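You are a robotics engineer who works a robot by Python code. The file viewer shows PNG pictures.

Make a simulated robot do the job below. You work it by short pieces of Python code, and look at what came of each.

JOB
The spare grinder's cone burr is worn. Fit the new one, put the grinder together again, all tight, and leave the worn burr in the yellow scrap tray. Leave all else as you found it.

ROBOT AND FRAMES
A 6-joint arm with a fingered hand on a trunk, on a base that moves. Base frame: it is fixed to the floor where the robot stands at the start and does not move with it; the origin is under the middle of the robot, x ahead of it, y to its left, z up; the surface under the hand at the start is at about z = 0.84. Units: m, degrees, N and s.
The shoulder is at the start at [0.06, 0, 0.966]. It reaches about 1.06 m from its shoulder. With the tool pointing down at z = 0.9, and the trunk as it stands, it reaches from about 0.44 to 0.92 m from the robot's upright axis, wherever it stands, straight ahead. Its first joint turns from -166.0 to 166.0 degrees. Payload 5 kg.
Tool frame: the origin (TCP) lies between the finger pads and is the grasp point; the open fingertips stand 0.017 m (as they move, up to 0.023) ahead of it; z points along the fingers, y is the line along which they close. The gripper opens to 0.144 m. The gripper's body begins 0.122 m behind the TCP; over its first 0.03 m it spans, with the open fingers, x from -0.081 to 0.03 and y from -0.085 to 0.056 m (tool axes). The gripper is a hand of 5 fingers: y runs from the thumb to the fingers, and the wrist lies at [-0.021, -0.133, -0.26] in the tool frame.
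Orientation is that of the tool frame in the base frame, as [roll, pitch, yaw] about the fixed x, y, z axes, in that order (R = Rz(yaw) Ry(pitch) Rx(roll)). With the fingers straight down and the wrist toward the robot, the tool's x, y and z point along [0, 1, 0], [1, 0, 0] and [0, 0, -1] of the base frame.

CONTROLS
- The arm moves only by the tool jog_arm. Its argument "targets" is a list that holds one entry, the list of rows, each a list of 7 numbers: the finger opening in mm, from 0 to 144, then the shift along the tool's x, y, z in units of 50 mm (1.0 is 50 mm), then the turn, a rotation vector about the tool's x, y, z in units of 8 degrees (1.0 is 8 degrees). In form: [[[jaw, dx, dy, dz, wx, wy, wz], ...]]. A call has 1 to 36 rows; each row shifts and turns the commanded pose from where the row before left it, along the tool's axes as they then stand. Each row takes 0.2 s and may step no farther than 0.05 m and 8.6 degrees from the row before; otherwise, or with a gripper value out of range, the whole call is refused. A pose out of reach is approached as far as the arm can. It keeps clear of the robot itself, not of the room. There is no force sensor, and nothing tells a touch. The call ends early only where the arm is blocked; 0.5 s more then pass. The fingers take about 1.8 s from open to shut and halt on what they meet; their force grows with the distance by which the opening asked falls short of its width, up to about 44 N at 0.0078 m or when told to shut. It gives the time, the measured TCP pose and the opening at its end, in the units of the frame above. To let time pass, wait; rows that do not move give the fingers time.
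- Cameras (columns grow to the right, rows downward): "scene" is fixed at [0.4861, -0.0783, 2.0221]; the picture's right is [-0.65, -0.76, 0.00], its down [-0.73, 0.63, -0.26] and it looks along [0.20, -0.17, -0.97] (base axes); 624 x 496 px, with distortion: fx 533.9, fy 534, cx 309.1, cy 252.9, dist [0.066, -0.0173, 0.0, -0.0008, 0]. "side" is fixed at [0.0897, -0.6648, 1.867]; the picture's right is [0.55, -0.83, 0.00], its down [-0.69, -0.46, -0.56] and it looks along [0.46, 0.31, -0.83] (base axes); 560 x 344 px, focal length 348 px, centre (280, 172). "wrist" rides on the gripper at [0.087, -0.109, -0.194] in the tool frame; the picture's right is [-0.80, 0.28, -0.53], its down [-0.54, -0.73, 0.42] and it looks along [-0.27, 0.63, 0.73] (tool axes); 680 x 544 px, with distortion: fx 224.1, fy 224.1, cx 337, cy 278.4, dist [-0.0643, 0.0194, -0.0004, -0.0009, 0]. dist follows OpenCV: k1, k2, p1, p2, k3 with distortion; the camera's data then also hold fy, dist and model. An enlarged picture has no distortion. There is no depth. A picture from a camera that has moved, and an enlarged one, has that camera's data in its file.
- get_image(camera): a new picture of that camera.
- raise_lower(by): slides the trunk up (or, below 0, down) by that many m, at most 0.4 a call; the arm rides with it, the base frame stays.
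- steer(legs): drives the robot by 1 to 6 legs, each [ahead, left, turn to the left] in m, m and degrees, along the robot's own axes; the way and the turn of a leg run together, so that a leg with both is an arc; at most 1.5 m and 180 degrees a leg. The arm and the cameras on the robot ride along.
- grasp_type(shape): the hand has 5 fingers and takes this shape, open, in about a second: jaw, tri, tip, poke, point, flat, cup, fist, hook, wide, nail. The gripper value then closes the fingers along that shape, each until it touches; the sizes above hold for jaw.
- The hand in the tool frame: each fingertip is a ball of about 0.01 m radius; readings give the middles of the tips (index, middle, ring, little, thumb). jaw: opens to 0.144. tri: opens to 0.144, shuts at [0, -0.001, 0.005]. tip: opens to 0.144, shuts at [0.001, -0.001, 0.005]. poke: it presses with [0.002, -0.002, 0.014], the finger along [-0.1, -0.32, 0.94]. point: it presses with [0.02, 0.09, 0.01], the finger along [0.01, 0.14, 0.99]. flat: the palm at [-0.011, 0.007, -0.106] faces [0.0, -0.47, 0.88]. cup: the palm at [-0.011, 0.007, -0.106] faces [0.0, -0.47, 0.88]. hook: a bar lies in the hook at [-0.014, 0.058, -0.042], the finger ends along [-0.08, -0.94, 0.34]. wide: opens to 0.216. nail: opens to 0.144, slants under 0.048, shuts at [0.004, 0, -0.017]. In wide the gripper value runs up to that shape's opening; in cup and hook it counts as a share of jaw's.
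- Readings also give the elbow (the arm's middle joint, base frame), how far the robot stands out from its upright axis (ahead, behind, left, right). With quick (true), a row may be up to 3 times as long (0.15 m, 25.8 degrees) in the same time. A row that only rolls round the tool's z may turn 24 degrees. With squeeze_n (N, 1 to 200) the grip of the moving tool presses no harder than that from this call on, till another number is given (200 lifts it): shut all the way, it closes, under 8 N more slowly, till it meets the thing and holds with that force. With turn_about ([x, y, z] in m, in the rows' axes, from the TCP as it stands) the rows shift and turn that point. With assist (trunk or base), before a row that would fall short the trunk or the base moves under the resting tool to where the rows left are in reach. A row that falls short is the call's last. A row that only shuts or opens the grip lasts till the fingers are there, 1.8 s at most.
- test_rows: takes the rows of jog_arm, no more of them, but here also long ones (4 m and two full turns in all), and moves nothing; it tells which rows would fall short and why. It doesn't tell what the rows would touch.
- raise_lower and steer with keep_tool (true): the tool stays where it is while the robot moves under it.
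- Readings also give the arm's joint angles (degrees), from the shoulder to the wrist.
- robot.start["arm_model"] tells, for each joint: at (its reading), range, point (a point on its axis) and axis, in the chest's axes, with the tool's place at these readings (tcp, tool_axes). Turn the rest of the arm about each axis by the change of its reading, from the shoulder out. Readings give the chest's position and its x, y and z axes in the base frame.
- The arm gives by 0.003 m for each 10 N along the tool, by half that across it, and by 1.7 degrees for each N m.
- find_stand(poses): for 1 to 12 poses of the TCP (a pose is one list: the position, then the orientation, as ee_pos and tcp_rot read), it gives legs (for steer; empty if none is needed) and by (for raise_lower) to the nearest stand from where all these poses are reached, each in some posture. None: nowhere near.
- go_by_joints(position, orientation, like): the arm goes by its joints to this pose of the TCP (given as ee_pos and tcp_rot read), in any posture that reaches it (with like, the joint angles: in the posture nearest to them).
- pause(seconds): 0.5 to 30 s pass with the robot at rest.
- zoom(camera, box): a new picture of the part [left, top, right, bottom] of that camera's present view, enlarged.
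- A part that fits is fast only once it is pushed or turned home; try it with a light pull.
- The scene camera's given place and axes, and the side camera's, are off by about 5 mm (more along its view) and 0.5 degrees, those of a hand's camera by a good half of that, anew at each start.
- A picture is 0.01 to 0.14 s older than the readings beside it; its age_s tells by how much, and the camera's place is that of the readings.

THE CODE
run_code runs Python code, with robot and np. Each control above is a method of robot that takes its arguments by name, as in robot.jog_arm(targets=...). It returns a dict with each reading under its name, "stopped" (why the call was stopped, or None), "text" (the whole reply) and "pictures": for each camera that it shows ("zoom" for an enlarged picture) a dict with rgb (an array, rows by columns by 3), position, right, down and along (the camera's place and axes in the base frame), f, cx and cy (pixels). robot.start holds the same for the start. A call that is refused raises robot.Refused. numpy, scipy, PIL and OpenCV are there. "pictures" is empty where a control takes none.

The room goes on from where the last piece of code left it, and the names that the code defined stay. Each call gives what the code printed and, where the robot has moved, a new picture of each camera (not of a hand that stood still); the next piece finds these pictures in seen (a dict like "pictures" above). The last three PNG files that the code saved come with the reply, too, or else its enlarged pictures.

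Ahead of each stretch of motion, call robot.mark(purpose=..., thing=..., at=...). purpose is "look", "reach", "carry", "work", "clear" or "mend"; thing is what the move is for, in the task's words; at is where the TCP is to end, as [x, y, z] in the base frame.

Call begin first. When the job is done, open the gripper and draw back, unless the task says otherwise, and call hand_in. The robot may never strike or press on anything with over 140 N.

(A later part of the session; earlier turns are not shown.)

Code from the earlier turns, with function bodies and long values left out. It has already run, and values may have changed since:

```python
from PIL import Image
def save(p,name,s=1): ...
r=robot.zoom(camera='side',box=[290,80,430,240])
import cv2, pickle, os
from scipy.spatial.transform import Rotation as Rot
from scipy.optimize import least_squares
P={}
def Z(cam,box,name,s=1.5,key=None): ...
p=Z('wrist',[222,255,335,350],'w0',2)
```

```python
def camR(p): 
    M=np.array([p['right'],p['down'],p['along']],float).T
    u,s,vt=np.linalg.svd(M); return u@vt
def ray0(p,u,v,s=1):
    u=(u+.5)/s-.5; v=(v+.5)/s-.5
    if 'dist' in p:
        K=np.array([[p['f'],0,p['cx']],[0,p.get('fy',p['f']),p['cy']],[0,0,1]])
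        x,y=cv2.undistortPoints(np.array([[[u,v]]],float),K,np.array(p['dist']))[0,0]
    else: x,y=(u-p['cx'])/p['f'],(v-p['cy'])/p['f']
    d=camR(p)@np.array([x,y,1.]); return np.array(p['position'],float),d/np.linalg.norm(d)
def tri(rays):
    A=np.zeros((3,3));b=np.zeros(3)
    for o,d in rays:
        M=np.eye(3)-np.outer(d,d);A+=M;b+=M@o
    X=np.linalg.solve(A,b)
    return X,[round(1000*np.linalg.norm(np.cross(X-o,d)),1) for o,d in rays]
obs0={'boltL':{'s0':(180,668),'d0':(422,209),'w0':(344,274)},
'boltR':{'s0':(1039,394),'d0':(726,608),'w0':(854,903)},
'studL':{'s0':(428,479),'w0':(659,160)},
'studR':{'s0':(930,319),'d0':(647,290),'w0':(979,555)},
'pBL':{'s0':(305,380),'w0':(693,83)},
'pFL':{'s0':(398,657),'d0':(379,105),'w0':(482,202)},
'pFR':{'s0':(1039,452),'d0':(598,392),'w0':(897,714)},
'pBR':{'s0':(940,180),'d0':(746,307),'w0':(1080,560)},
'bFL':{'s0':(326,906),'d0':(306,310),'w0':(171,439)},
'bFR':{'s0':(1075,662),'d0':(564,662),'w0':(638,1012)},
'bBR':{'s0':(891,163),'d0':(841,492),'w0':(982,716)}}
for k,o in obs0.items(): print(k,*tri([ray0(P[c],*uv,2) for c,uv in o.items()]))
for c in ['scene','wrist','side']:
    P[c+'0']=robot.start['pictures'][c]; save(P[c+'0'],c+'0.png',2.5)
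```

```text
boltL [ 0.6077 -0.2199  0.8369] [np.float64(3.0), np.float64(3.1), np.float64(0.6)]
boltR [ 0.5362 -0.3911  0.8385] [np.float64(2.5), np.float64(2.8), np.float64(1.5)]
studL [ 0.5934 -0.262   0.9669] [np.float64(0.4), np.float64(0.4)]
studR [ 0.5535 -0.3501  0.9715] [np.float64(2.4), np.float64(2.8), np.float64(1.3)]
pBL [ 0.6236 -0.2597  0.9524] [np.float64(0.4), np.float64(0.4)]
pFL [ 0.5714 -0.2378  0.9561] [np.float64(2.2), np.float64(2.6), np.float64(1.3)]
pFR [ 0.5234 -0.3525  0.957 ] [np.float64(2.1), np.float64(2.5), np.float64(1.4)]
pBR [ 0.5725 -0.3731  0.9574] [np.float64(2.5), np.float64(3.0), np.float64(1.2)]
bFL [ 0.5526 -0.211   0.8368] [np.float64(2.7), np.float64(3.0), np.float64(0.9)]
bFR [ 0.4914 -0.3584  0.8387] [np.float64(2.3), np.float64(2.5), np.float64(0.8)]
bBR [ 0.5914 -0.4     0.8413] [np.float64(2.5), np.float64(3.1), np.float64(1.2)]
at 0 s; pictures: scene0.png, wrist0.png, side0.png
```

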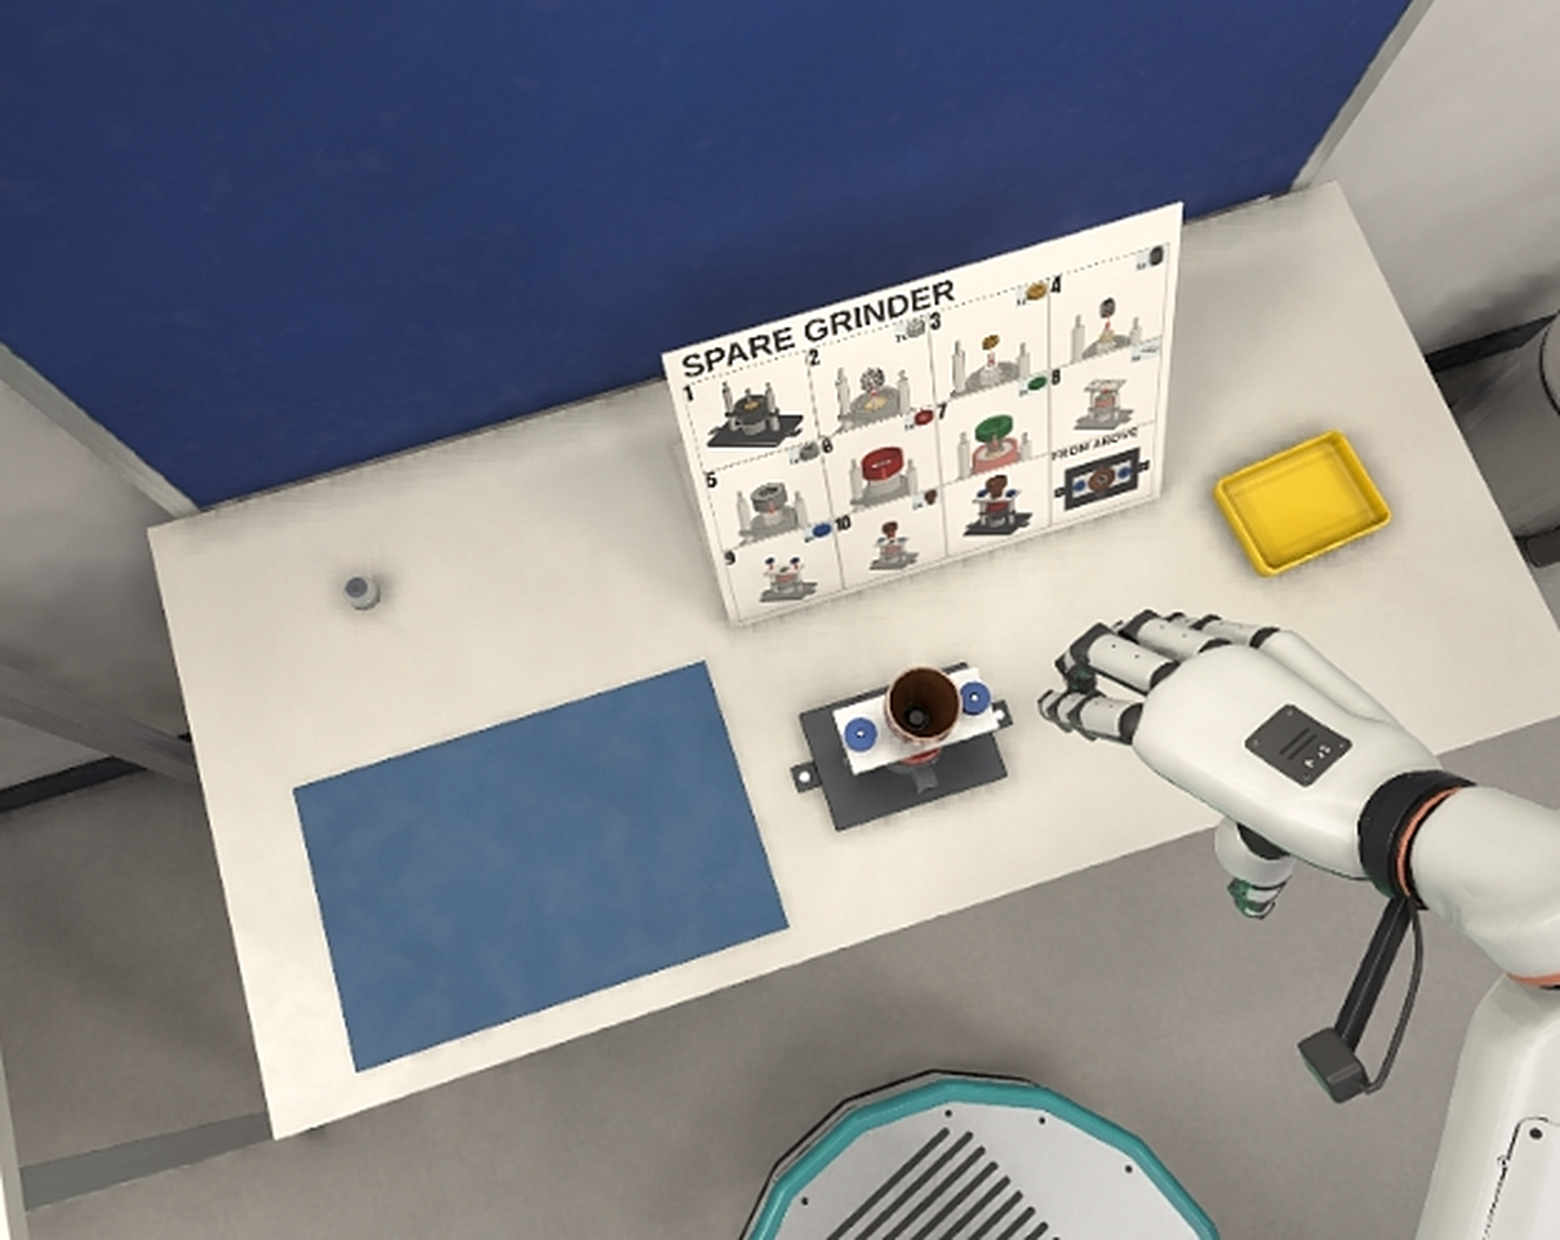

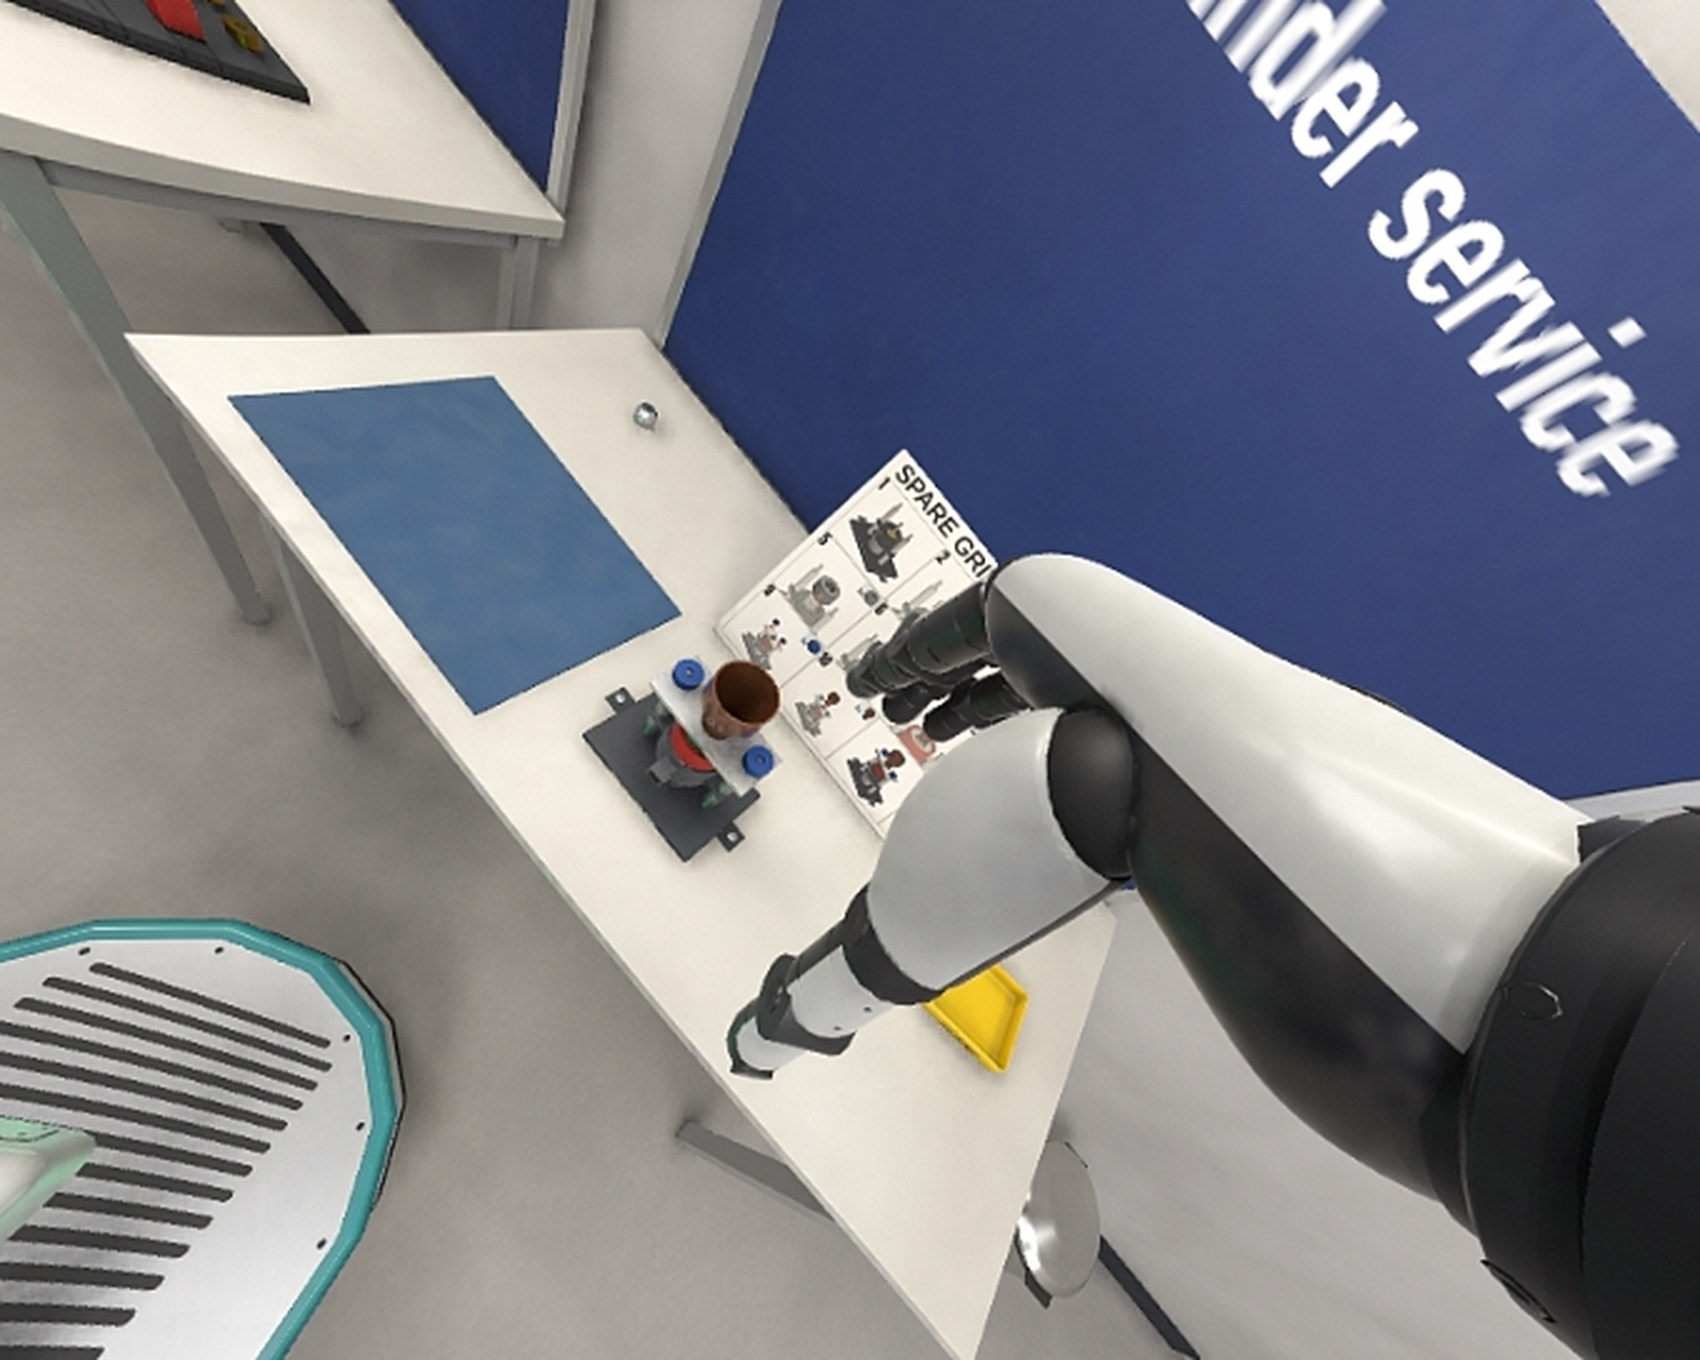

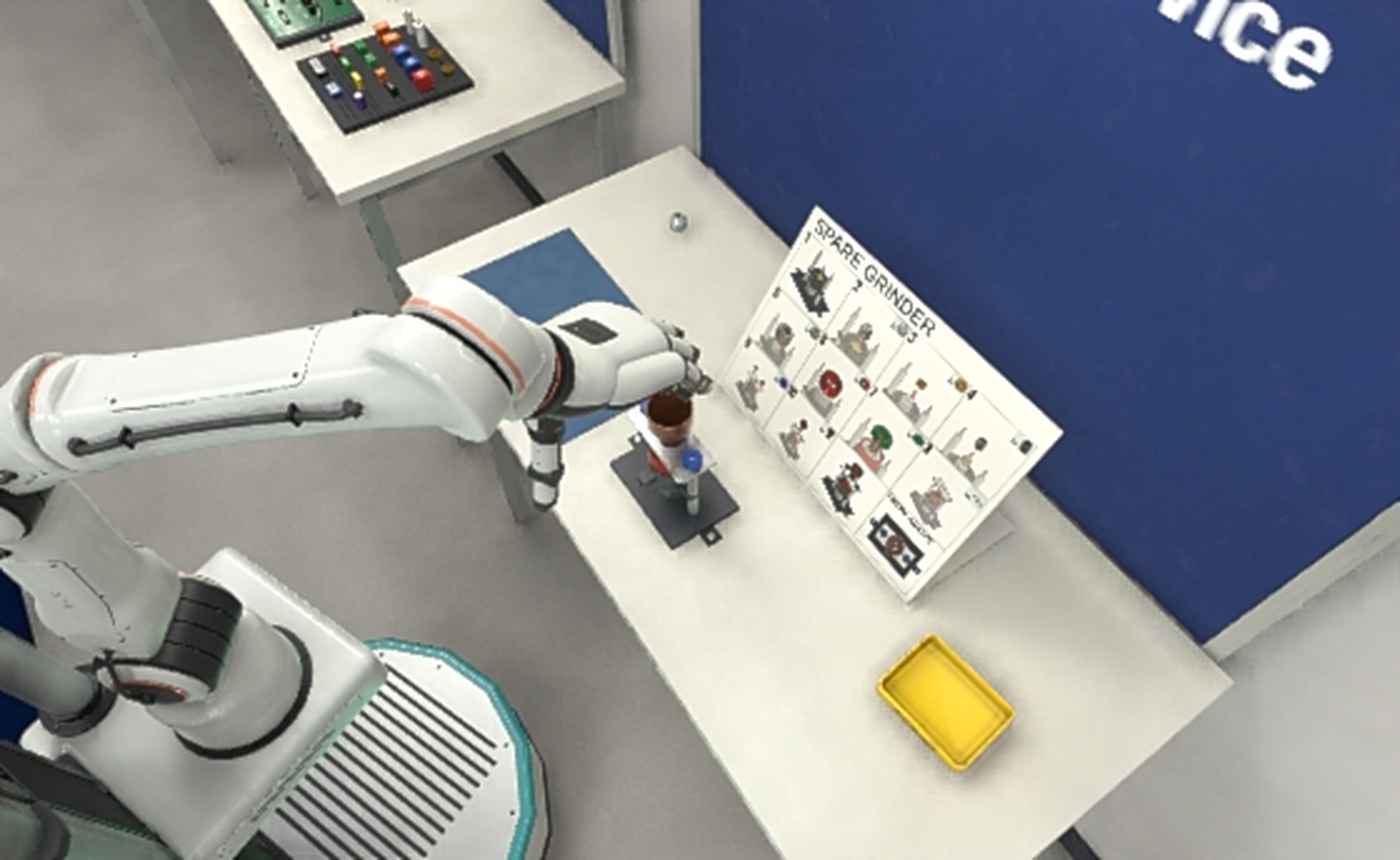

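```python
from PIL import ImageDraw
def proj0(p,X):
    q=camR(p).T@(np.array(X)-p['position']); x,y=q[0]/q[2],q[1]/q[2]
    if 'dist' in p:
        K=np.array([[p['f'],0,p['cx']],[0,p.get('fy',p['f']),p['cy']],[0,0,1]])
        return cv2.projectPoints(q[None],np.zeros(3),np.zeros(3),K,np.array(p['dist']))[0][0,0]
    return np.array([p['cx']+p['f']*x,p['cy']+p['f']*y])
SZ={'scene':(624,496),'side':(560,344),'wrist':(680,544)}
def zoomuv(cam,uv,z=6):
    W,H=SZ[cam]; w,h=W/z,H/z
    l=min(max(uv[0]-w/2,0),W-w); t=min(max(uv[1]-h/2,0),H-h)
    return robot.zoom(camera=cam,box=[int(l),int(t),int(l+w),int(t+h)])['pictures']['zoom']
def tile(p,uv,h=25,k=5,label=''):
    im=np.asarray(p['rgb']).astype('uint8')
    M=np.array([[k,0,h*k-k*uv[0]],[0,k,h*k-k*uv[1]]],float)
    t=cv2.warpAffine(im,M,(2*h*k,2*h*k),flags=cv2.INTER_CUBIC)
    c=h*k
    for a,b in [((c-16,c),(c-5,c)),((c+5,c),(c+16,c)),((c,c-16),(c,c-5)),((c,c+5),(c,c+16))]: cv2.line(t,a,b,(255,0,0),1)
    cv2.putText(t,label,(3,14),0,0.5,(255,0,255),1); return t
def mosaic(ts,name,n=6):
    while len(ts)%n: ts=ts+[np.zeros_like(ts[0])]
    Image.fromarray(np.vstack([np.hstack(ts[i:i+n]) for i in range(0,len(ts),n)])).save(name)
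rough={'mBR':{'scene':(705,661),'wrist':(682,614)},'mFR':{'scene':(789,927),'wrist':(476,714)},'mFL':{'scene':(357,1072),'wrist':(229,398)},
'mBL':{'scene':(293,789),'wrist':(493,376),'side':(569,228)},
'tBL':{'scene':(148,530),'wrist':(641,329),'side':(682,146)},'tFL':{'scene':(275,1140),'wrist':(124,335),'side':(397,269)},'tBR':{'scene':(1336,180),'side':(1232,682)},
'oTL':{'scene':(662,354),'wrist':(904,449),'side':(816,205)},'oTR':{'scene':(1183,203),'side':(1063,432)},'burr':{'scene':(356,589),'wrist':(648,408),'side':(678,216)}}
cand=[];ts=[]
for k,o in rough.items():
    for c,uv in o.items():
        oo,d=ray0(P[c+'0'],*uv,2.5); p=zoomuv(c,np.array(uv)/2.5); q=proj0(p,oo+d)
        cand.append([k,c,p,q]); ts.append(tile(p,q,label=f'{len(cand)-1} {k} {c}'))
mosaic(ts,'m.png')
```

```text
at 0 s; pictures: m.png
```

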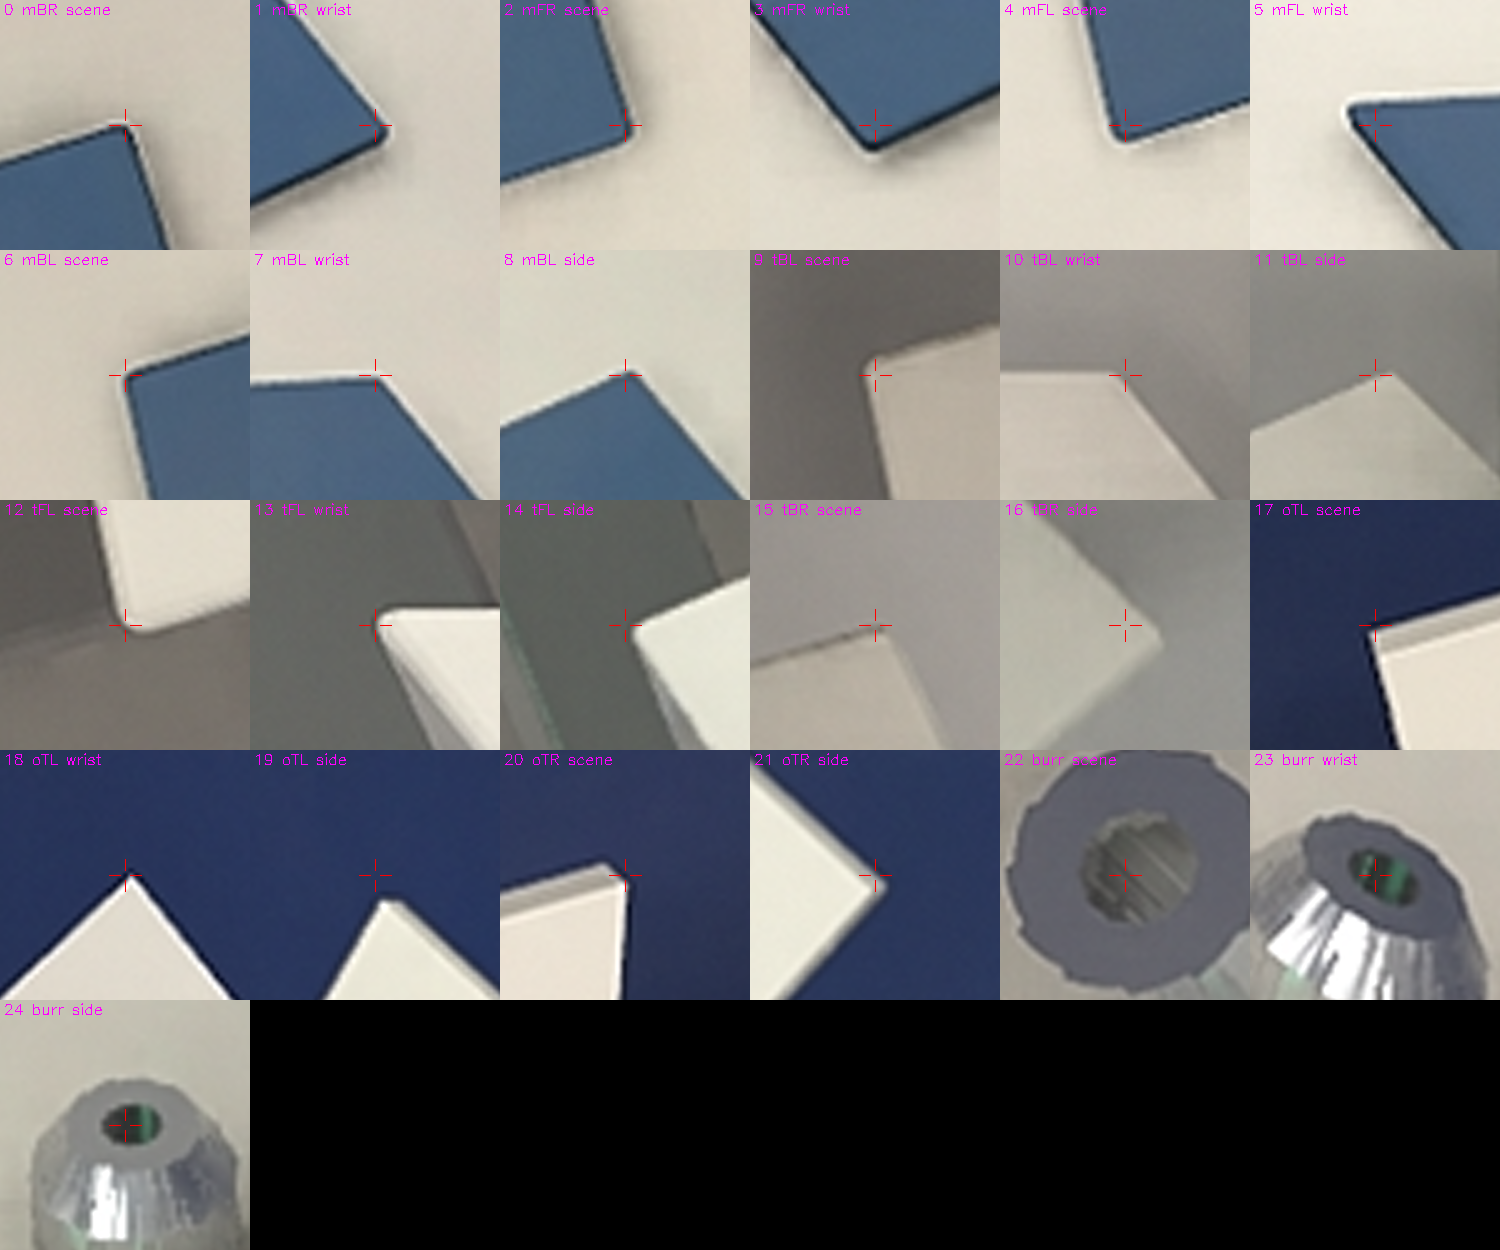

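```python
rd=[(128,122),(390,133),(634,139),(873,149),(1120,144),(1344,104),(123,375),(380,378),(632,370),(863,362),(1121,371),(1391,367),(120,640),(368,607),(628,630),(886,626),(1166,640),(1374,657),(131,873),(382,900),(629,884),(877,889),(1138,868),(1384,878),(131,1124)]
OBS=[] # (name, cam, pic, uv, sigma, posekey)
def addm(cand,rd,key,n=6,h=25,k=5,sig=1.0):
    for i,(c,r_) in enumerate(zip(cand,rd)):
        if r_ is None: continue
        off=(np.array(r_)-[(i%n)*2*h*k+h*k,(i//n)*2*h*k+h*k])/k
        OBS.append((c[0],c[1],c[2],c[3]+off,sig*(2 if c[0][0]=='t' else 1),key))
addm(cand,rd,'w0')
for k,o in obs0.items():
    for c,uv in o.items(): OBS.append((k,{'s':'scene','d':'side','w':'wrist'}[c[0]],P[c],(np.array(uv)+.5)/2-.5,1.5 if k[0]=='b' else 1.0,'w0'))
CAL={'scene':np.zeros(6),'side':np.zeros(6),'wrist':np.zeros(6)}
def camof(p):
    if abs(p['position'][2]-2.0221)<1e-3: return 'scene'
    if abs(p['position'][2]-1.867)<1e-3: return 'side'
    return 'wrist'
def cpose(p,c=None,e=None):
    c=CAL[camof(p)] if c is None else c
    if '_R' not in p: p['_R']=camR(p)
    R=p['_R']; o=np.array(p['position'])+R@c[:3]; R2=R@Rot.from_rotvec(c[3:]).as_matrix()
    if e is not None: o=o+e[:3]; R2=Rot.from_rotvec(e[3:]).as_matrix()@R2
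    return o,R2
def proj(p,X,c=None,e=None):
    o,R=cpose(p,c,e); X=np.asarray(X,float); q=(X-o)@R
    if 'dist' in p:
        K=np.array([[p['f'],0,p['cx']],[0,p.get('fy',p['f']),p['cy']],[0,0,1]])
        r=cv2.projectPoints(q.reshape(-1,3),np.zeros(3),np.zeros(3),K,np.array(p['dist']))[0][:,0]
        return r[0] if X.ndim==1 else r
    return np.stack([p['cx']+p['f']*q[...,0]/q[...,2],p['cy']+p['f']*q[...,1]/q[...,2]],-1)
def ray(p,u,v,s=1):
    o0,d0=ray0(p,u,v,s); o,R=cpose(p); return o,R@camR(p).T@d0
def onz(p,u,v,z,s=1):
    o,d=ray(p,u,v,s); return o+d*(z-o[2])/d[2]
LEVEL=[['mBR','mFR','mFL','mBL'],['tBL','tFL','tBR'],['pBL','pFL','pFR','pBR'],['boltL','boltR'],['studL','studR'],['bFL','bFR','bBR'],['oTL','oTR']]
PT={};PE={}
def bundle(extra=None,verbose=True,sp=0.0004,sr=0.05):
    names=sorted({o[0] for o in OBS}); keys=sorted({o[5] for o in OBS if o[1]=='wrist'})
    for n in names:
        if n not in PT: PT[n]=tri([ray(o[2],*o[3]) for o in OBS if o[0]==n])[0]
    x0=np.concatenate([CAL['scene'],CAL['side'],CAL['wrist']]+[PE.get(k,np.zeros(6)) for k in keys]+[PT[n] for n in names])
    def un(x):
        C={'scene':x[:6],'side':x[6:12],'wrist':x[12:18]}; E={k:x[18+6*i:24+6*i] for i,k in enumerate(keys)}
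        b=18+6*len(keys); return C,E,{n:x[b+3*i:b+3*i+3] for i,n in enumerate(names)}
    def f(x):
        C,E,X=un(x); r=[]
        for n,c,p,uv,s,k in OBS: r+=list((proj(p,X[n],C[c],E[k] if c=='wrist' else None)-uv)/s)
        d=np.radians(1)
        for c,m in [('scene',1),('side',1),('wrist',.6)]: r+=list(C[c]/(m*np.array([.004,.004,.008,.4*d,.4*d,.4*d])))
        for k in keys: r+=list(E[k]/np.array([sp]*3+[sr*d]*3))
        for g in LEVEL:
            z=np.array([X[n][2] for n in g if n in X]); r+=list((z-z.mean())/.0003)
        if extra: r+=list(extra(C,E,X))
        return np.array(r)
    s=least_squares(f,x0,x_scale=1e-3,loss='soft_l1',f_scale=2)
    C,E,X=un(s.x); CAL.update(C);PE.update(E);PT.update(X)
    cov=np.linalg.pinv(s.jac.T@s.jac); sd=un(np.sqrt(np.diag(cov)))
    if verbose:
        r=f(s.x)[:2*len(OBS)].reshape(-1,2); print('rms',np.sqrt((r**2).mean()),[(OBS[i][0],OBS[i][1],OBS[i][5],r[i].round(1)) for i in np.where(np.abs(r).max(1)>2.5)[0]])
        for c in C: print(c,C[c][:3]*1000,np.degrees(C[c][3:]),'sd',sd[0][c][:3]*1000)
        for k in E: print(k,E[k][:3]*1000,np.degrees(E[k][3:]))
        for n in names: print(n,X[n],(sd[2][n]*1000).round(1))
bundle()
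```

```text
rms 0.33634849695590463 []
scene [ 1.9716  0.9337 -1.1983] [-0.1132  0.0278 -0.1656] sd [3.0458 2.7563 5.2722]
side [ 1.7466  0.6555 -0.0785] [ 0.1349 -0.0248  0.0089] sd [2.9626 2.6083 5.3057]
wrist [-0.522  -0.9562  0.0616] [-0.0427  0.0397  0.091 ] sd [2.1203 2.058  3.5941]
w0 [0.015  0.0255 0.003 ] [ 0.0007 -0.0005 -0.0046]
bBR [ 0.5897 -0.3997  0.8448] [4.2 2.8 6.2]
bFL [ 0.5498 -0.2117  0.8447] [4.  2.6 6.2]
bFR [ 0.4896 -0.3579  0.8447] [3.7 2.6 6.2]
boltL [ 0.6049 -0.2204  0.8434] [4.3 2.6 6.3]
boltR [ 0.5344 -0.3906  0.8434] [3.9 2.8 6.3]
burr [ 0.9959 -0.0223  0.8603] [7.2 3.8 6.3]
mBL [0.8908 0.1294 0.8389] [6.4 4.5 6.4]
mBR [ 0.7453 -0.2213  0.8389] [5.2 2.8 6.4]
mFL [0.6601 0.2253 0.839 ] [4.9 4.9 6.4]
mFR [ 0.5146 -0.1255  0.8389] [3.8 2.7 6.4]
oTL [ 0.8899 -0.3153  1.1023] [5.6 2.9 4.4]
oTR [ 0.728  -0.7034  1.1023] [4.6 4.4 4.3]
pBL [ 0.6183 -0.2586  0.961 ] [4.1 2.5 5.2]
pBR [ 0.5708 -0.3728  0.9611] [3.8 2.6 5.2]
pFL [ 0.569  -0.2382  0.961 ] [3.8 2.4 5.2]
pFR [ 0.5217 -0.3522  0.9611] [3.6 2.5 5.2]
studL [ 0.5885 -0.261   0.9753] [3.9 2.5 5.1]
studR [ 0.5517 -0.35    0.9753] [3.7 2.5 5.1]
tBL [1.1777 0.0912 0.8353] [9.  4.8 6.6]
tBR [ 0.7182 -1.0166  0.8353] [5.6 7.1 6.6]
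tFL [0.6615 0.3063 0.8353] [5.  5.6 6.5]
at 0 s; pictures: none, as the robot has not moved
```

```python
def circ(c,r,n=72,ax=None):
    a=np.linspace(0,2*np.pi,n,endpoint=False); q=np.stack([r*np.cos(a),r*np.sin(a),0*a],1)
    if ax is not None: q=q@ax.T
    return np.array(c)+q
def over(p,name,circs=(),pts=(),s=2,crop=None,e=None):
    im=cv2.resize(np.asarray(p['rgb']).astype('uint8'),None,fx=s,fy=s,interpolation=cv2.INTER_CUBIC)
    cols=[(255,0,0),(0,255,0),(0,255,255),(255,0,255),(255,255,0),(255,128,0)]
    for i,c in enumerate(circs):
        for q in proj(p,circ(c[0],c[1],ax=c[2] if len(c)>2 else None),e=e):
            cv2.circle(im,tuple(int(round(v)) for v in (q+.5)*s-.5),1,cols[i%6],-1)
    for i,X in enumerate(pts):
        q=(proj(p,X,e=e)+.5)*s-.5; cv2.drawMarker(im,(int(round(q[0])),int(round(q[1]))),cols[i%6],0,12,1)
    if crop: im=im[crop[1]:crop[3],crop[0]:crop[2]]
    if name: Image.fromarray(im).save(name+'.png')
    return im
def fitcirc(views,c0,r0,fixr=False,fixz=False,fixxy=False):
    # views: list of (pic, pts, scale)
    def un(x): return np.array([c0[0] if fixxy else x[0],c0[1] if fixxy else x[1],c0[2] if fixz else x[2]]),(r0 if fixr else x[3])
    def f(x):
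        c,r=un(x); o=[]
        for p,pts,s in views:
            for u,v in pts: o.append(np.linalg.norm(onz(p,u,v,c[2],s)[:2]-c[:2])-r)
        return np.array(o+list(1e-6*(x-np.r_[c0,r0])))*1000
    s=least_squares(f,np.r_[c0,r0],x_scale=1e-3); c,r=un(s.x); return c,r,np.abs(s.fun).max()
G=(PT['studL']+PT['studR'])/2
print(fitcirc([(P['s0'],[(709,182),(876,340),(700,508),(542,345)],2),(P['w0'],[(890,105),(1070,275),(945,402),(765,222)],2),(P['d0'],[(456,90),(653,90),(555,170)],2)],[G[0],G[1],1.02],.03))
print(fitcirc([(P['s0'],[(428,407),(501,478),(355,480),(428,550)],2),(P['w0'],[(650,98),(728,168),(590,145),(670,222)],2)],PT['studL'],.014))
print(fitcirc([(P['s0'],[(930,249),(1003,320),(930,390)],2),(P['w0'],[(970,490),(1043,562),(915,545)],2),(P['d0'],[(647,252),(603,290),(690,290)],2)],PT['studR'],.014))
print('tray',[tri([ray(P['scene0'],*a,2.5),ray(P['side0'],*b,2.5)]) for a,b in [((1214,490),(933,634)),((1338,430),(1016,712)),((1393,518),(961,772)),((1266,578),(876,686))]])
print('board bottom',onz(P['scene0'],733,627,.838,2.5),onz(P['scene0'],1160,500,.838,2.5))
for nm,pose in [('burr',[0.996,-0.022,0.86,180,0,90]),('tray',[0.59,-0.79,0.87,180,0,35]),('g',[0.57,-0.305,0.92,180,0,67.5])]:
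    print(nm,robot.find_stand(poses=[pose])['text'])
```

```text
(array([ 0.5702, -0.3057,  1.0226]), np.float64(0.02884723116103973), np.float64(0.3345836433947813))
(array([ 0.5887, -0.2611,  0.9753]), np.float64(0.013191438473724117), np.float64(0.29148537526841634))
(array([ 0.5514, -0.3499,  0.9762]), np.float64(0.013019846407251684), np.float64(0.3001783116415163))
tray [(array([ 0.5645, -0.6868,  0.8522]), [np.float64(3.1), np.float64(3.1)]), (array([ 0.5296, -0.8072,  0.8625]), [np.float64(0.0), np.float64(0.0)]), (array([ 0.4366, -0.7829,  0.8591]), [np.float64(1.2), np.float64(1.2)]), (array([ 0.4716, -0.6597,  0.8522]), [np.float64(0.6), np.float64(0.6)])]
board bottom [ 0.7536 -0.2612  0.838 ] [ 0.5886 -0.6465  0.838 ]
burr legs: [[0.225, 0.0, 0.0]]
by: 0.0
tray legs: [[0.075, -0.225, 0.0]]
by: 0.0
g legs: []
by: 0.0
at 0 s; pictures: scene, wrist, side
```

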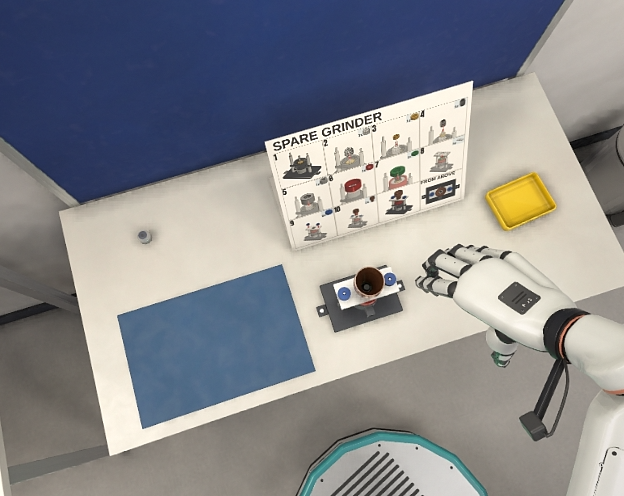

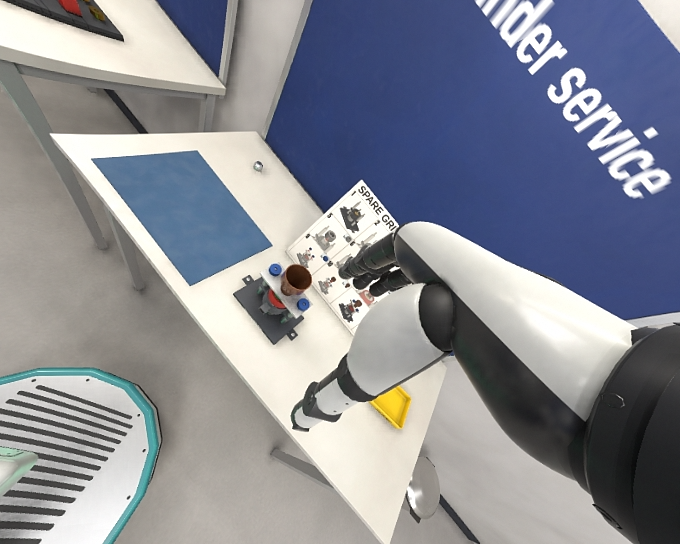

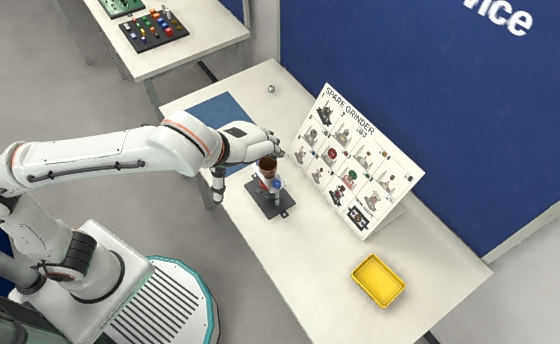

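```python
AM=robot.start['arm_model']; q0=np.array(AM['at'],float); JP=np.array(AM['point']); JA=np.array(AM['axis']); RNG=np.array(AM['range'])
T0=np.eye(4); u,s_,vt=np.linalg.svd(np.array(AM['tool_axes']).T); T0[:3,:3]=u@vt; T0[:3,3]=AM['tcp']
def fk(q,upto=7,pt=None):
    R=np.eye(3);t=np.zeros(3)
    for i in range(upto):
        if i==2: continue
        Ri=Rot.from_rotvec(JA[i]/np.linalg.norm(JA[i])*np.radians(q[i]-q0[i])).as_matrix()
        t=t+R@(JP[i]-Ri@JP[i]); R=R@Ri
    if pt is not None: return R@pt+t
    return R@T0[:3,3]+t,R@T0[:3,:3]
def Rd(yaw): return Rot.from_euler('xyz',[180,0,yaw],degrees=True).as_matrix()
IDX=[0,1,3,4,5,6]
def ik(p,R,qi,chest=np.array([0.0006,0.0008,0.9657]),head=0):
    Rc=Rot.from_euler('z',head,degrees=True).as_matrix()
    pc=Rc.T@(np.array(p)-chest); R=Rc.T@R
    def f(x):
        q=np.zeros(7);q[IDX]=x; a,b=fk(q); return np.r_[a-pc,0.2*Rot.from_matrix(b@R.T).as_rotvec()]
    s=least_squares(f,np.clip(np.array(qi)[IDX],RNG[IDX,0]+.01,RNG[IDX,1]-.01),bounds=(RNG[IDX,0],RNG[IDX,1]))
    q=np.zeros(7);q[IDX]=s.x; return q,np.linalg.norm(s.fun)
for pos in [[0.5886,-0.261,0.97],[0.57,-0.3055,0.93]]:
  for sgn in (1,-1):
    q=q0.copy()
    for yaw in np.arange(67.5,67.5+sgn*200,sgn*20):
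        q,e=ik(pos,Rd(yaw),q); print(yaw,q.round(0),round(e*1000,1))
        if e>.003: break
  print()
for cz in [0.9657,1.05,1.15]:
    for pos,yaw in [([0.996,-0.022,0.85],90),([0.996,-0.022,0.85],70),([0.50,-0.735,0.86],35)]:
        q,e=ik(pos,Rd(yaw),q0,np.array([0,0,cz])); print(cz,pos,yaw,q.round(0),round(e*1000,1))
```

```text
67.5 [ 30.   3.   0. 105.  -3.  42. -23.] 0.0
87.5 [ 35.   6.   0. 101.  14.  51. -61.] 0.0
107.5 [ 38.  12.   0.  93.  18.  67. -90.] 0.0
127.5 [  40.   20.    0.   83.   13.   85. -113.] 0.0
147.5 [  39.   28.    0.   72.    4.  104. -134.] 0.0
167.5 [  37.   37.    0.   58.  -10.  125. -157.] 0.0
187.5 [  34.   38.    0.   55.  -21.  133. -172.] 25.7
67.5 [ 30.   3.   0. 105.  -3.  42. -23.] 0.0
47.5 [ 24.   2.   0. 105. -29.  44.  17.] 0.0
27.5 [ 19.   5.   0. 102. -49.  57.  45.] 0.0
7.5 [ 15.  10.   0.  96. -59.  75.  61.] 0.0
-12.5 [ 13.  18.   0.  87. -66.  94.  70.] 0.0
-32.5 [ 13.  26.   0.  75. -72. 113.  75.] 0.0
-52.5 [ 15.  34.   0.  62. -80. 135.  75.] 0.0
-72.5 [ 17.  42.   0.  49. -97. 164.  65.] 1.0
-92.5 [ 20.  41.   0.  50. -87. 164.  84.] 21.0

67.5 [ 36.   6.   0. 107.   6.  37. -34.] 0.0
87.5 [ 41.  10.   0. 102.  20.  49. -71.] 0.0
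107.5 [ 43.  16.   0.  94.  21.  66. -97.] 0.0
127.5 [  44.   24.    0.   84.   14.   85. -119.] 0.0
147.5 [  43.   32.    0.   72.    4.  104. -139.] 0.0
167.5 [  41.   40.    0.   59.  -11.  124. -162.] 0.0
187.5 [  37.   40.    0.   58.  -20.  127. -172.] 33.0
67.5 [ 36.   6.   0. 107.   6.  37. -34.] 0.0
47.5 [ 30.   5.   0. 109. -23.  36.  13.] 0.0
27.5 [ 25.   7.   0. 106. -46.  48.  46.] 0.0
7.5 [ 21.  11.   0. 100. -58.  66.  63.] 0.0
-12.5 [ 18.  18.   0.  92. -64.  84.  73.] 0.0
-32.5 [ 18.  26.   0.  81. -68. 103.  79.] 0.0
-52.5 [ 19.  34.   0.  69. -73. 123.  82.] 0.0
-72.5 [ 21.  42.   0.  56. -82. 145.  80.] 0.0
-92.5 [ 24.  46.   0.  48. -89. 164.  80.] 7.5

0.9657 [0.996, -0.022, 0.85] 90 [  3.  74.   0.  12. -14.  59. -19.] 28.8
0.9657 [0.996, -0.022, 0.85] 70 [ -0.  74.   0.  12. -31.  62.   8.] 28.6
0.9657 [0.5, -0.735, 0.86] 35 [ 62.  56.   0.  41.  -9.  54. -23.] 0.0
1.05 [0.996, -0.022, 0.85] 90 [  3.  80.   0.  12. -12.  53. -18.] 23.1
1.05 [0.996, -0.022, 0.85] 70 [ -0.  80.   0.  12. -31.  57.  11.] 22.9
1.05 [0.5, -0.735, 0.86] 35 [ 62.  59.   0.  48.  -4.  42. -22.] 0.0
1.15 [0.996, -0.022, 0.85] 90 [  3.  88.   0.  12.  -9.  45. -15.] 23.4
1.15 [0.996, -0.022, 0.85] 70 [ -0.  88.   0.  12. -30.  48.  17.] 23.1
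1.15 [0.5, -0.735, 0.86] 35 [ 62.  66.   0.  49.  -0.  33. -21.] 0.0
at 0 s; pictures: none, as the robot has not moved
```

```python
LOG=[]
def show(r,full=False):
    LOG.append({k:v for k,v in r.items() if k!='pictures'})
    global last; last=r
    print('t',r['time_s'],'pos',r['ee_pos'],'rot',r['tcp_rot'],'w',r['grip_width'],'stop',r['stopped'])
    if full: print(r['text'])
    return r
robot.mark(purpose='reach',thing='hopper of the spare grinder',at=[0.52,-0.308,1.193])
show(robot.steer(legs=[[0.10,0.03,0]]),True)
show(robot.grasp_type(shape='tri'),True)
```

```text
t 1.5 pos [0.5231, -0.308, 1.1938] rot [180.0, -0.1, 90.1] w 0.1441 stop None
time_s: 1.5
ee_pos: [0.5231, -0.308, 1.1938]
tcp_rot: [180.0, -0.1, 90.1]
grip_width: 0.1441
shape: jaw
fingertips: [[0.0094, 0.0819, 0.0043], [-0.0149, 0.0822, 0.0056], [-0.0392, 0.0831, -0.0005], [-0.0609, 0.0798, -0.0264], [0.0, -0.0831, 0.0034]]
joint angles: [57.6, -0.8, 0.0, 77.2, 0.2, 99.5, -86.4]
elbow: [0.1806, 0.002, 1.3161]
trunk travel left (down, up): [-0.375, 0.215]
robot x, y, heading: [0.1022, 0.0319, 0.1]
stands out: [0.529, 0.319, 0.319, 0.426]
chest position: [0.1021, 0.029, 0.9664]
chest axes: [[1.0, 0.0001, -0.0004], [-0.0001, 1.0, 0.0005], [0.0004, -0.0005, 1.0]]
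t 2.4 pos [0.523, -0.308, 1.194] rot [180.0, 0.0, 90.0] w 0.1421 stop None
time_s: 2.4
ee_pos: [0.523, -0.308, 1.194]
tcp_rot: [180.0, 0.0, 90.0]
grip_width: 0.1421
shape: tri
fingertips: [[0.0119, 0.0812, 0.0043], [-0.0128, 0.0816, 0.0062], [-0.036, -0.0113, -0.0721], [-0.051, -0.0133, -0.0813], [0.0, -0.0831, 0.0034]]
joint angles: [57.6, -0.8, 0.0, 77.3, 0.2, 99.5, -86.3]
elbow: [0.1806, 0.002, 1.3161]
trunk travel left (down, up): [-0.375, 0.215]
robot x, y, heading: [0.1024, 0.0319, 0.1]
stands out: [0.528, 0.319, 0.319, 0.426]
chest position: [0.1021, 0.029, 0.9664]
chest axes: [[1.0, 0.0, -0.0003], [0.0, 1.0, 0.0004], [0.0003, -0.0004, 1.0]]
at 2 s; pictures: scene, wrist, side
```

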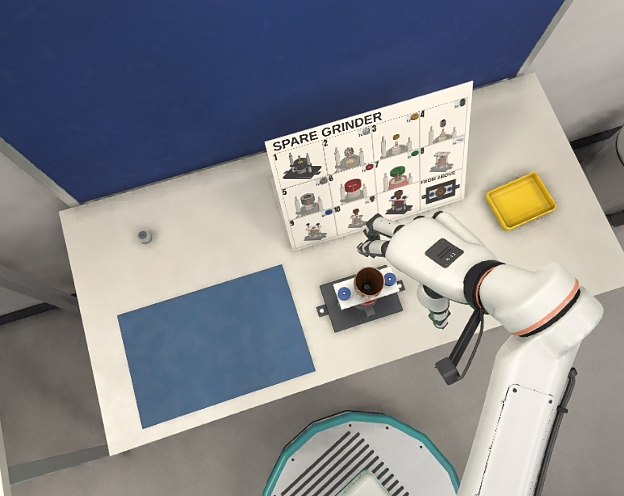

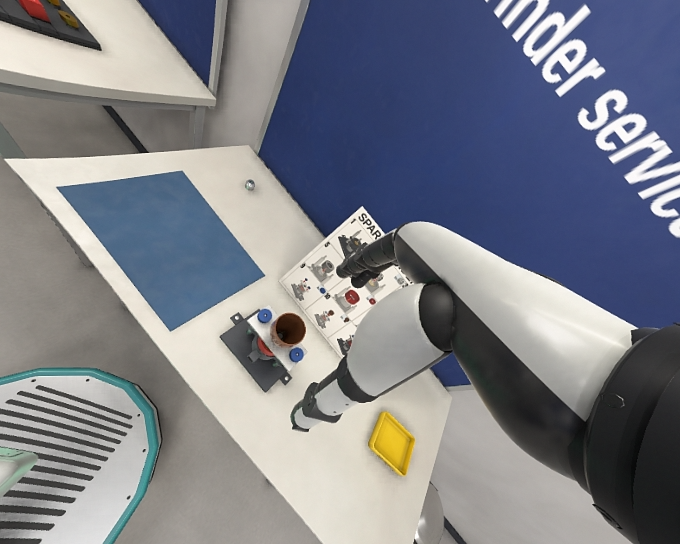

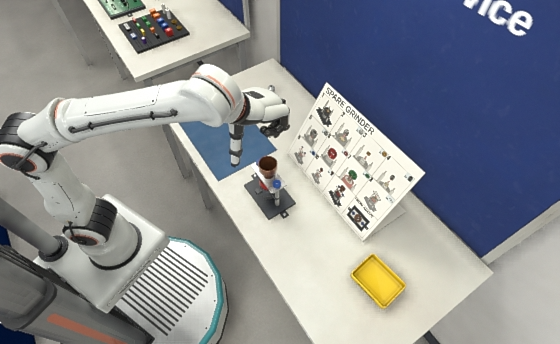

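```python
def inview(p,X,m=15):
    uv=proj(p,X); W,H=SZ[camof(p)]; o,R=cpose(p)
    return (np.array(X)-o)@R[:,2]>0.02 and m<uv[0]<W-m and m<uv[1]<H-m
def look(names,cam='wrist',name='m',h=25,k=5):
    full=robot.get_image(camera=cam)['pictures'][cam]; cand=[];ts=[]
    for n in names:
        if not inview(full,PT[n]): continue
        p=zoomuv(cam,proj(full,PT[n])); q=proj(p,PT[n]); cand.append([n,cam,p,q]); ts.append(tile(p,q,h,k,label=f'{len(cand)-1} {n}'))
    mosaic(ts,name+'.png'); return cand
ALLP=['studL','studR','boltL','boltR','pBL','pFL','pFR','pBR','bFL','bFR','mBR','mFR','mFL','mBL','burr','oTL','tBL','tFL']
cand=look(ALLP)
```

```text
at 2 s; pictures: m.png
```

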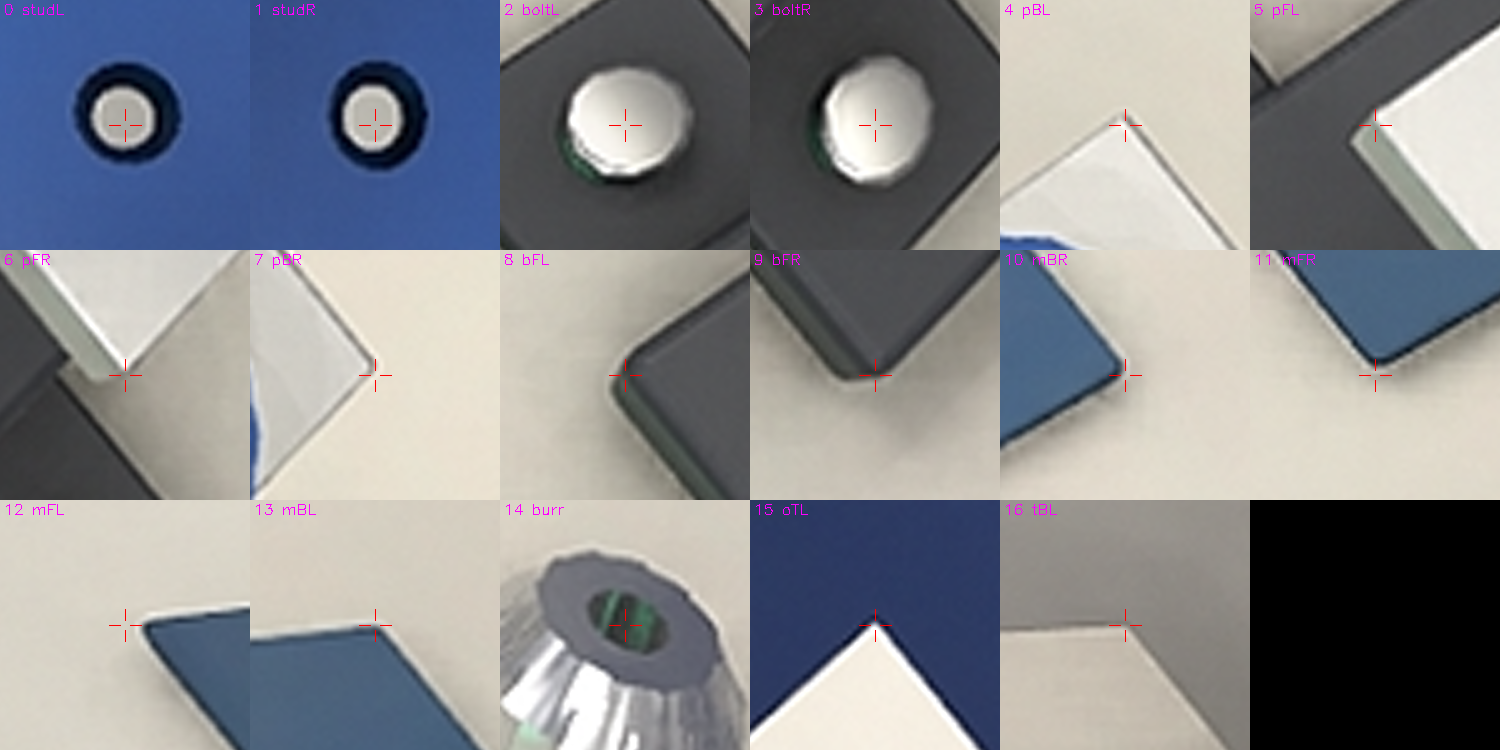

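```python
addm(cand,[(122,117),(372,119),(628,121),(876,121),(1125,114),(1372,118),(126,372),(376,368),(624,366),(877,372),(1126,369),(1376,367),(138,623),(378,626),(628,622),(875,619),(1128,622)],'w1')
from scipy.spatial.transform import Slerp
CMD={'p':np.array([0.523,-0.308,1.194]),'R':Rd(90.0),'w':142.}
def Rm(r): return Rot.from_euler('xyz',r['tcp_rot'],degrees=True).as_matrix()
def torows(poses):
    p,R=CMD['p'],CMD['R']; rows=[]
    for (p2,R2,w) in poses:
        rows.append([float(w)]+[float(v) for v in R.T@(p2-p)/0.05]+[float(v) for v in np.degrees(Rot.from_matrix(R.T@R2).as_rotvec())/8]); p,R=p2,R2
    return rows
def seg(a,b,step=0.04,rstep=8.0,n=None,ease=False):
    (p1,R1,w1),(p2,R2,w2)=a,b
    rv=Rot.from_matrix(R1.T@R2).as_rotvec()
    if n is None: n=max(1,int(np.ceil(max(np.linalg.norm(p2-p1)/step,np.degrees(np.linalg.norm(rv))/rstep)-1e-6)))
    ts=np.arange(1,n+1)/n
    return [(p1+(p2-p1)*t,R1@Rot.from_rotvec(rv*t).as_matrix(),w1+(w2-w1)*t) for t in ts]
def cur(): return (CMD['p'].copy(),CMD['R'].copy(),CMD['w'])
def path(*wps,start=None):
    # wp: dict p, yaw or R, w, step, n
    a=start or cur(); out=[]
    for wp in wps:
        b=(np.array(wp.get('p',a[0]),float),wp['R'] if 'R' in wp else (Rd(wp['yaw']) if 'yaw' in wp else a[1]),wp.get('w',a[2]))
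        a2=(a[0],a[1],b[2]) if wp.get('now') else a
        out+=seg(a2,b,wp.get('step',0.04),wp.get('rstep',8.0),wp.get('n')); a=b
    return out
def run(poses,**kw):
    for i in range(0,len(poses),36):
        ch=poses[i:i+36]; r=robot.jog_arm(targets=[torows(ch)],**kw)
        CMD['p'],CMD['R'],CMD['w']=ch[-1][0].copy(),ch[-1][1].copy(),ch[-1][2]
        show(r)
        print('   err mm',((np.array(r['ee_pos'])-CMD['p'])*1000).round(1),'deg',np.degrees(Rot.from_matrix(Rm(r)@CMD['R'].T).as_rotvec()).round(2),'q',r['joint angles'],'chest',r['chest position'][2])
        if r['stopped']: print(r['text']); break
    return r
def tips(r=None):
    r=r or last; t=np.array(r['fingertips']); print('tips',(t[[0,1,4]]*1000).round(1).tolist()); return t[[0,1,4]]
robot.mark(purpose='reach',thing='hopper of the spare grinder',at=[0.570,-0.3056,1.055])
r=run(path(dict(p=[0.570,-0.3056,1.055],yaw=67.5,w=84,step=0.03)))
tips(); print(r['text'])
```

```text
t 4.0 pos [0.5697, -0.3021, 1.0549] rot [-179.8, 0.1, 67.6] w 0.0892 stop None
   err mm [-0.3  3.5 -0.1] deg [-0.02  0.22  0.1 ] q [47.4, -6.6, 0.0, 102.8, 2.8, 59.9, -48.6] chest 0.9664
tips [[12.1, 52.2, 6.4], [-12.3, 54.3, 6.0], [-0.1, -56.2, 5.0]]
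time_s: 4.0
ee_pos: [0.5697, -0.3021, 1.0549]
tcp_rot: [-179.8, 0.1, 67.6]
grip_width: 0.0892
shape: tri
fingertips: [[0.0121, 0.0522, 0.0064], [-0.0123, 0.0543, 0.006], [-0.0357, -0.0102, -0.0775], [-0.0524, -0.012, -0.0887], [-0.0001, -0.0562, 0.005]]
joint angles: [47.4, -6.6, 0.0, 102.8, 2.8, 59.9, -48.6]
elbow: [0.1591, 0.0315, 1.3216]
joints allow a turn about the tool's z of: [140.0, -90.0]
trunk travel left (down, up): [-0.375, 0.215]
robot x, y, heading: [0.1023, 0.0319, 0.1]
stands out: [0.559, 0.319, 0.319, 0.427]
chest position: [0.1021, 0.0291, 0.9664]
chest axes: [[1.0, 0.0, -0.0003], [0.0, 1.0, 0.0003], [0.0003, -0.0003, 1.0]]
at 4 s; pictures: scene, wrist, side
```

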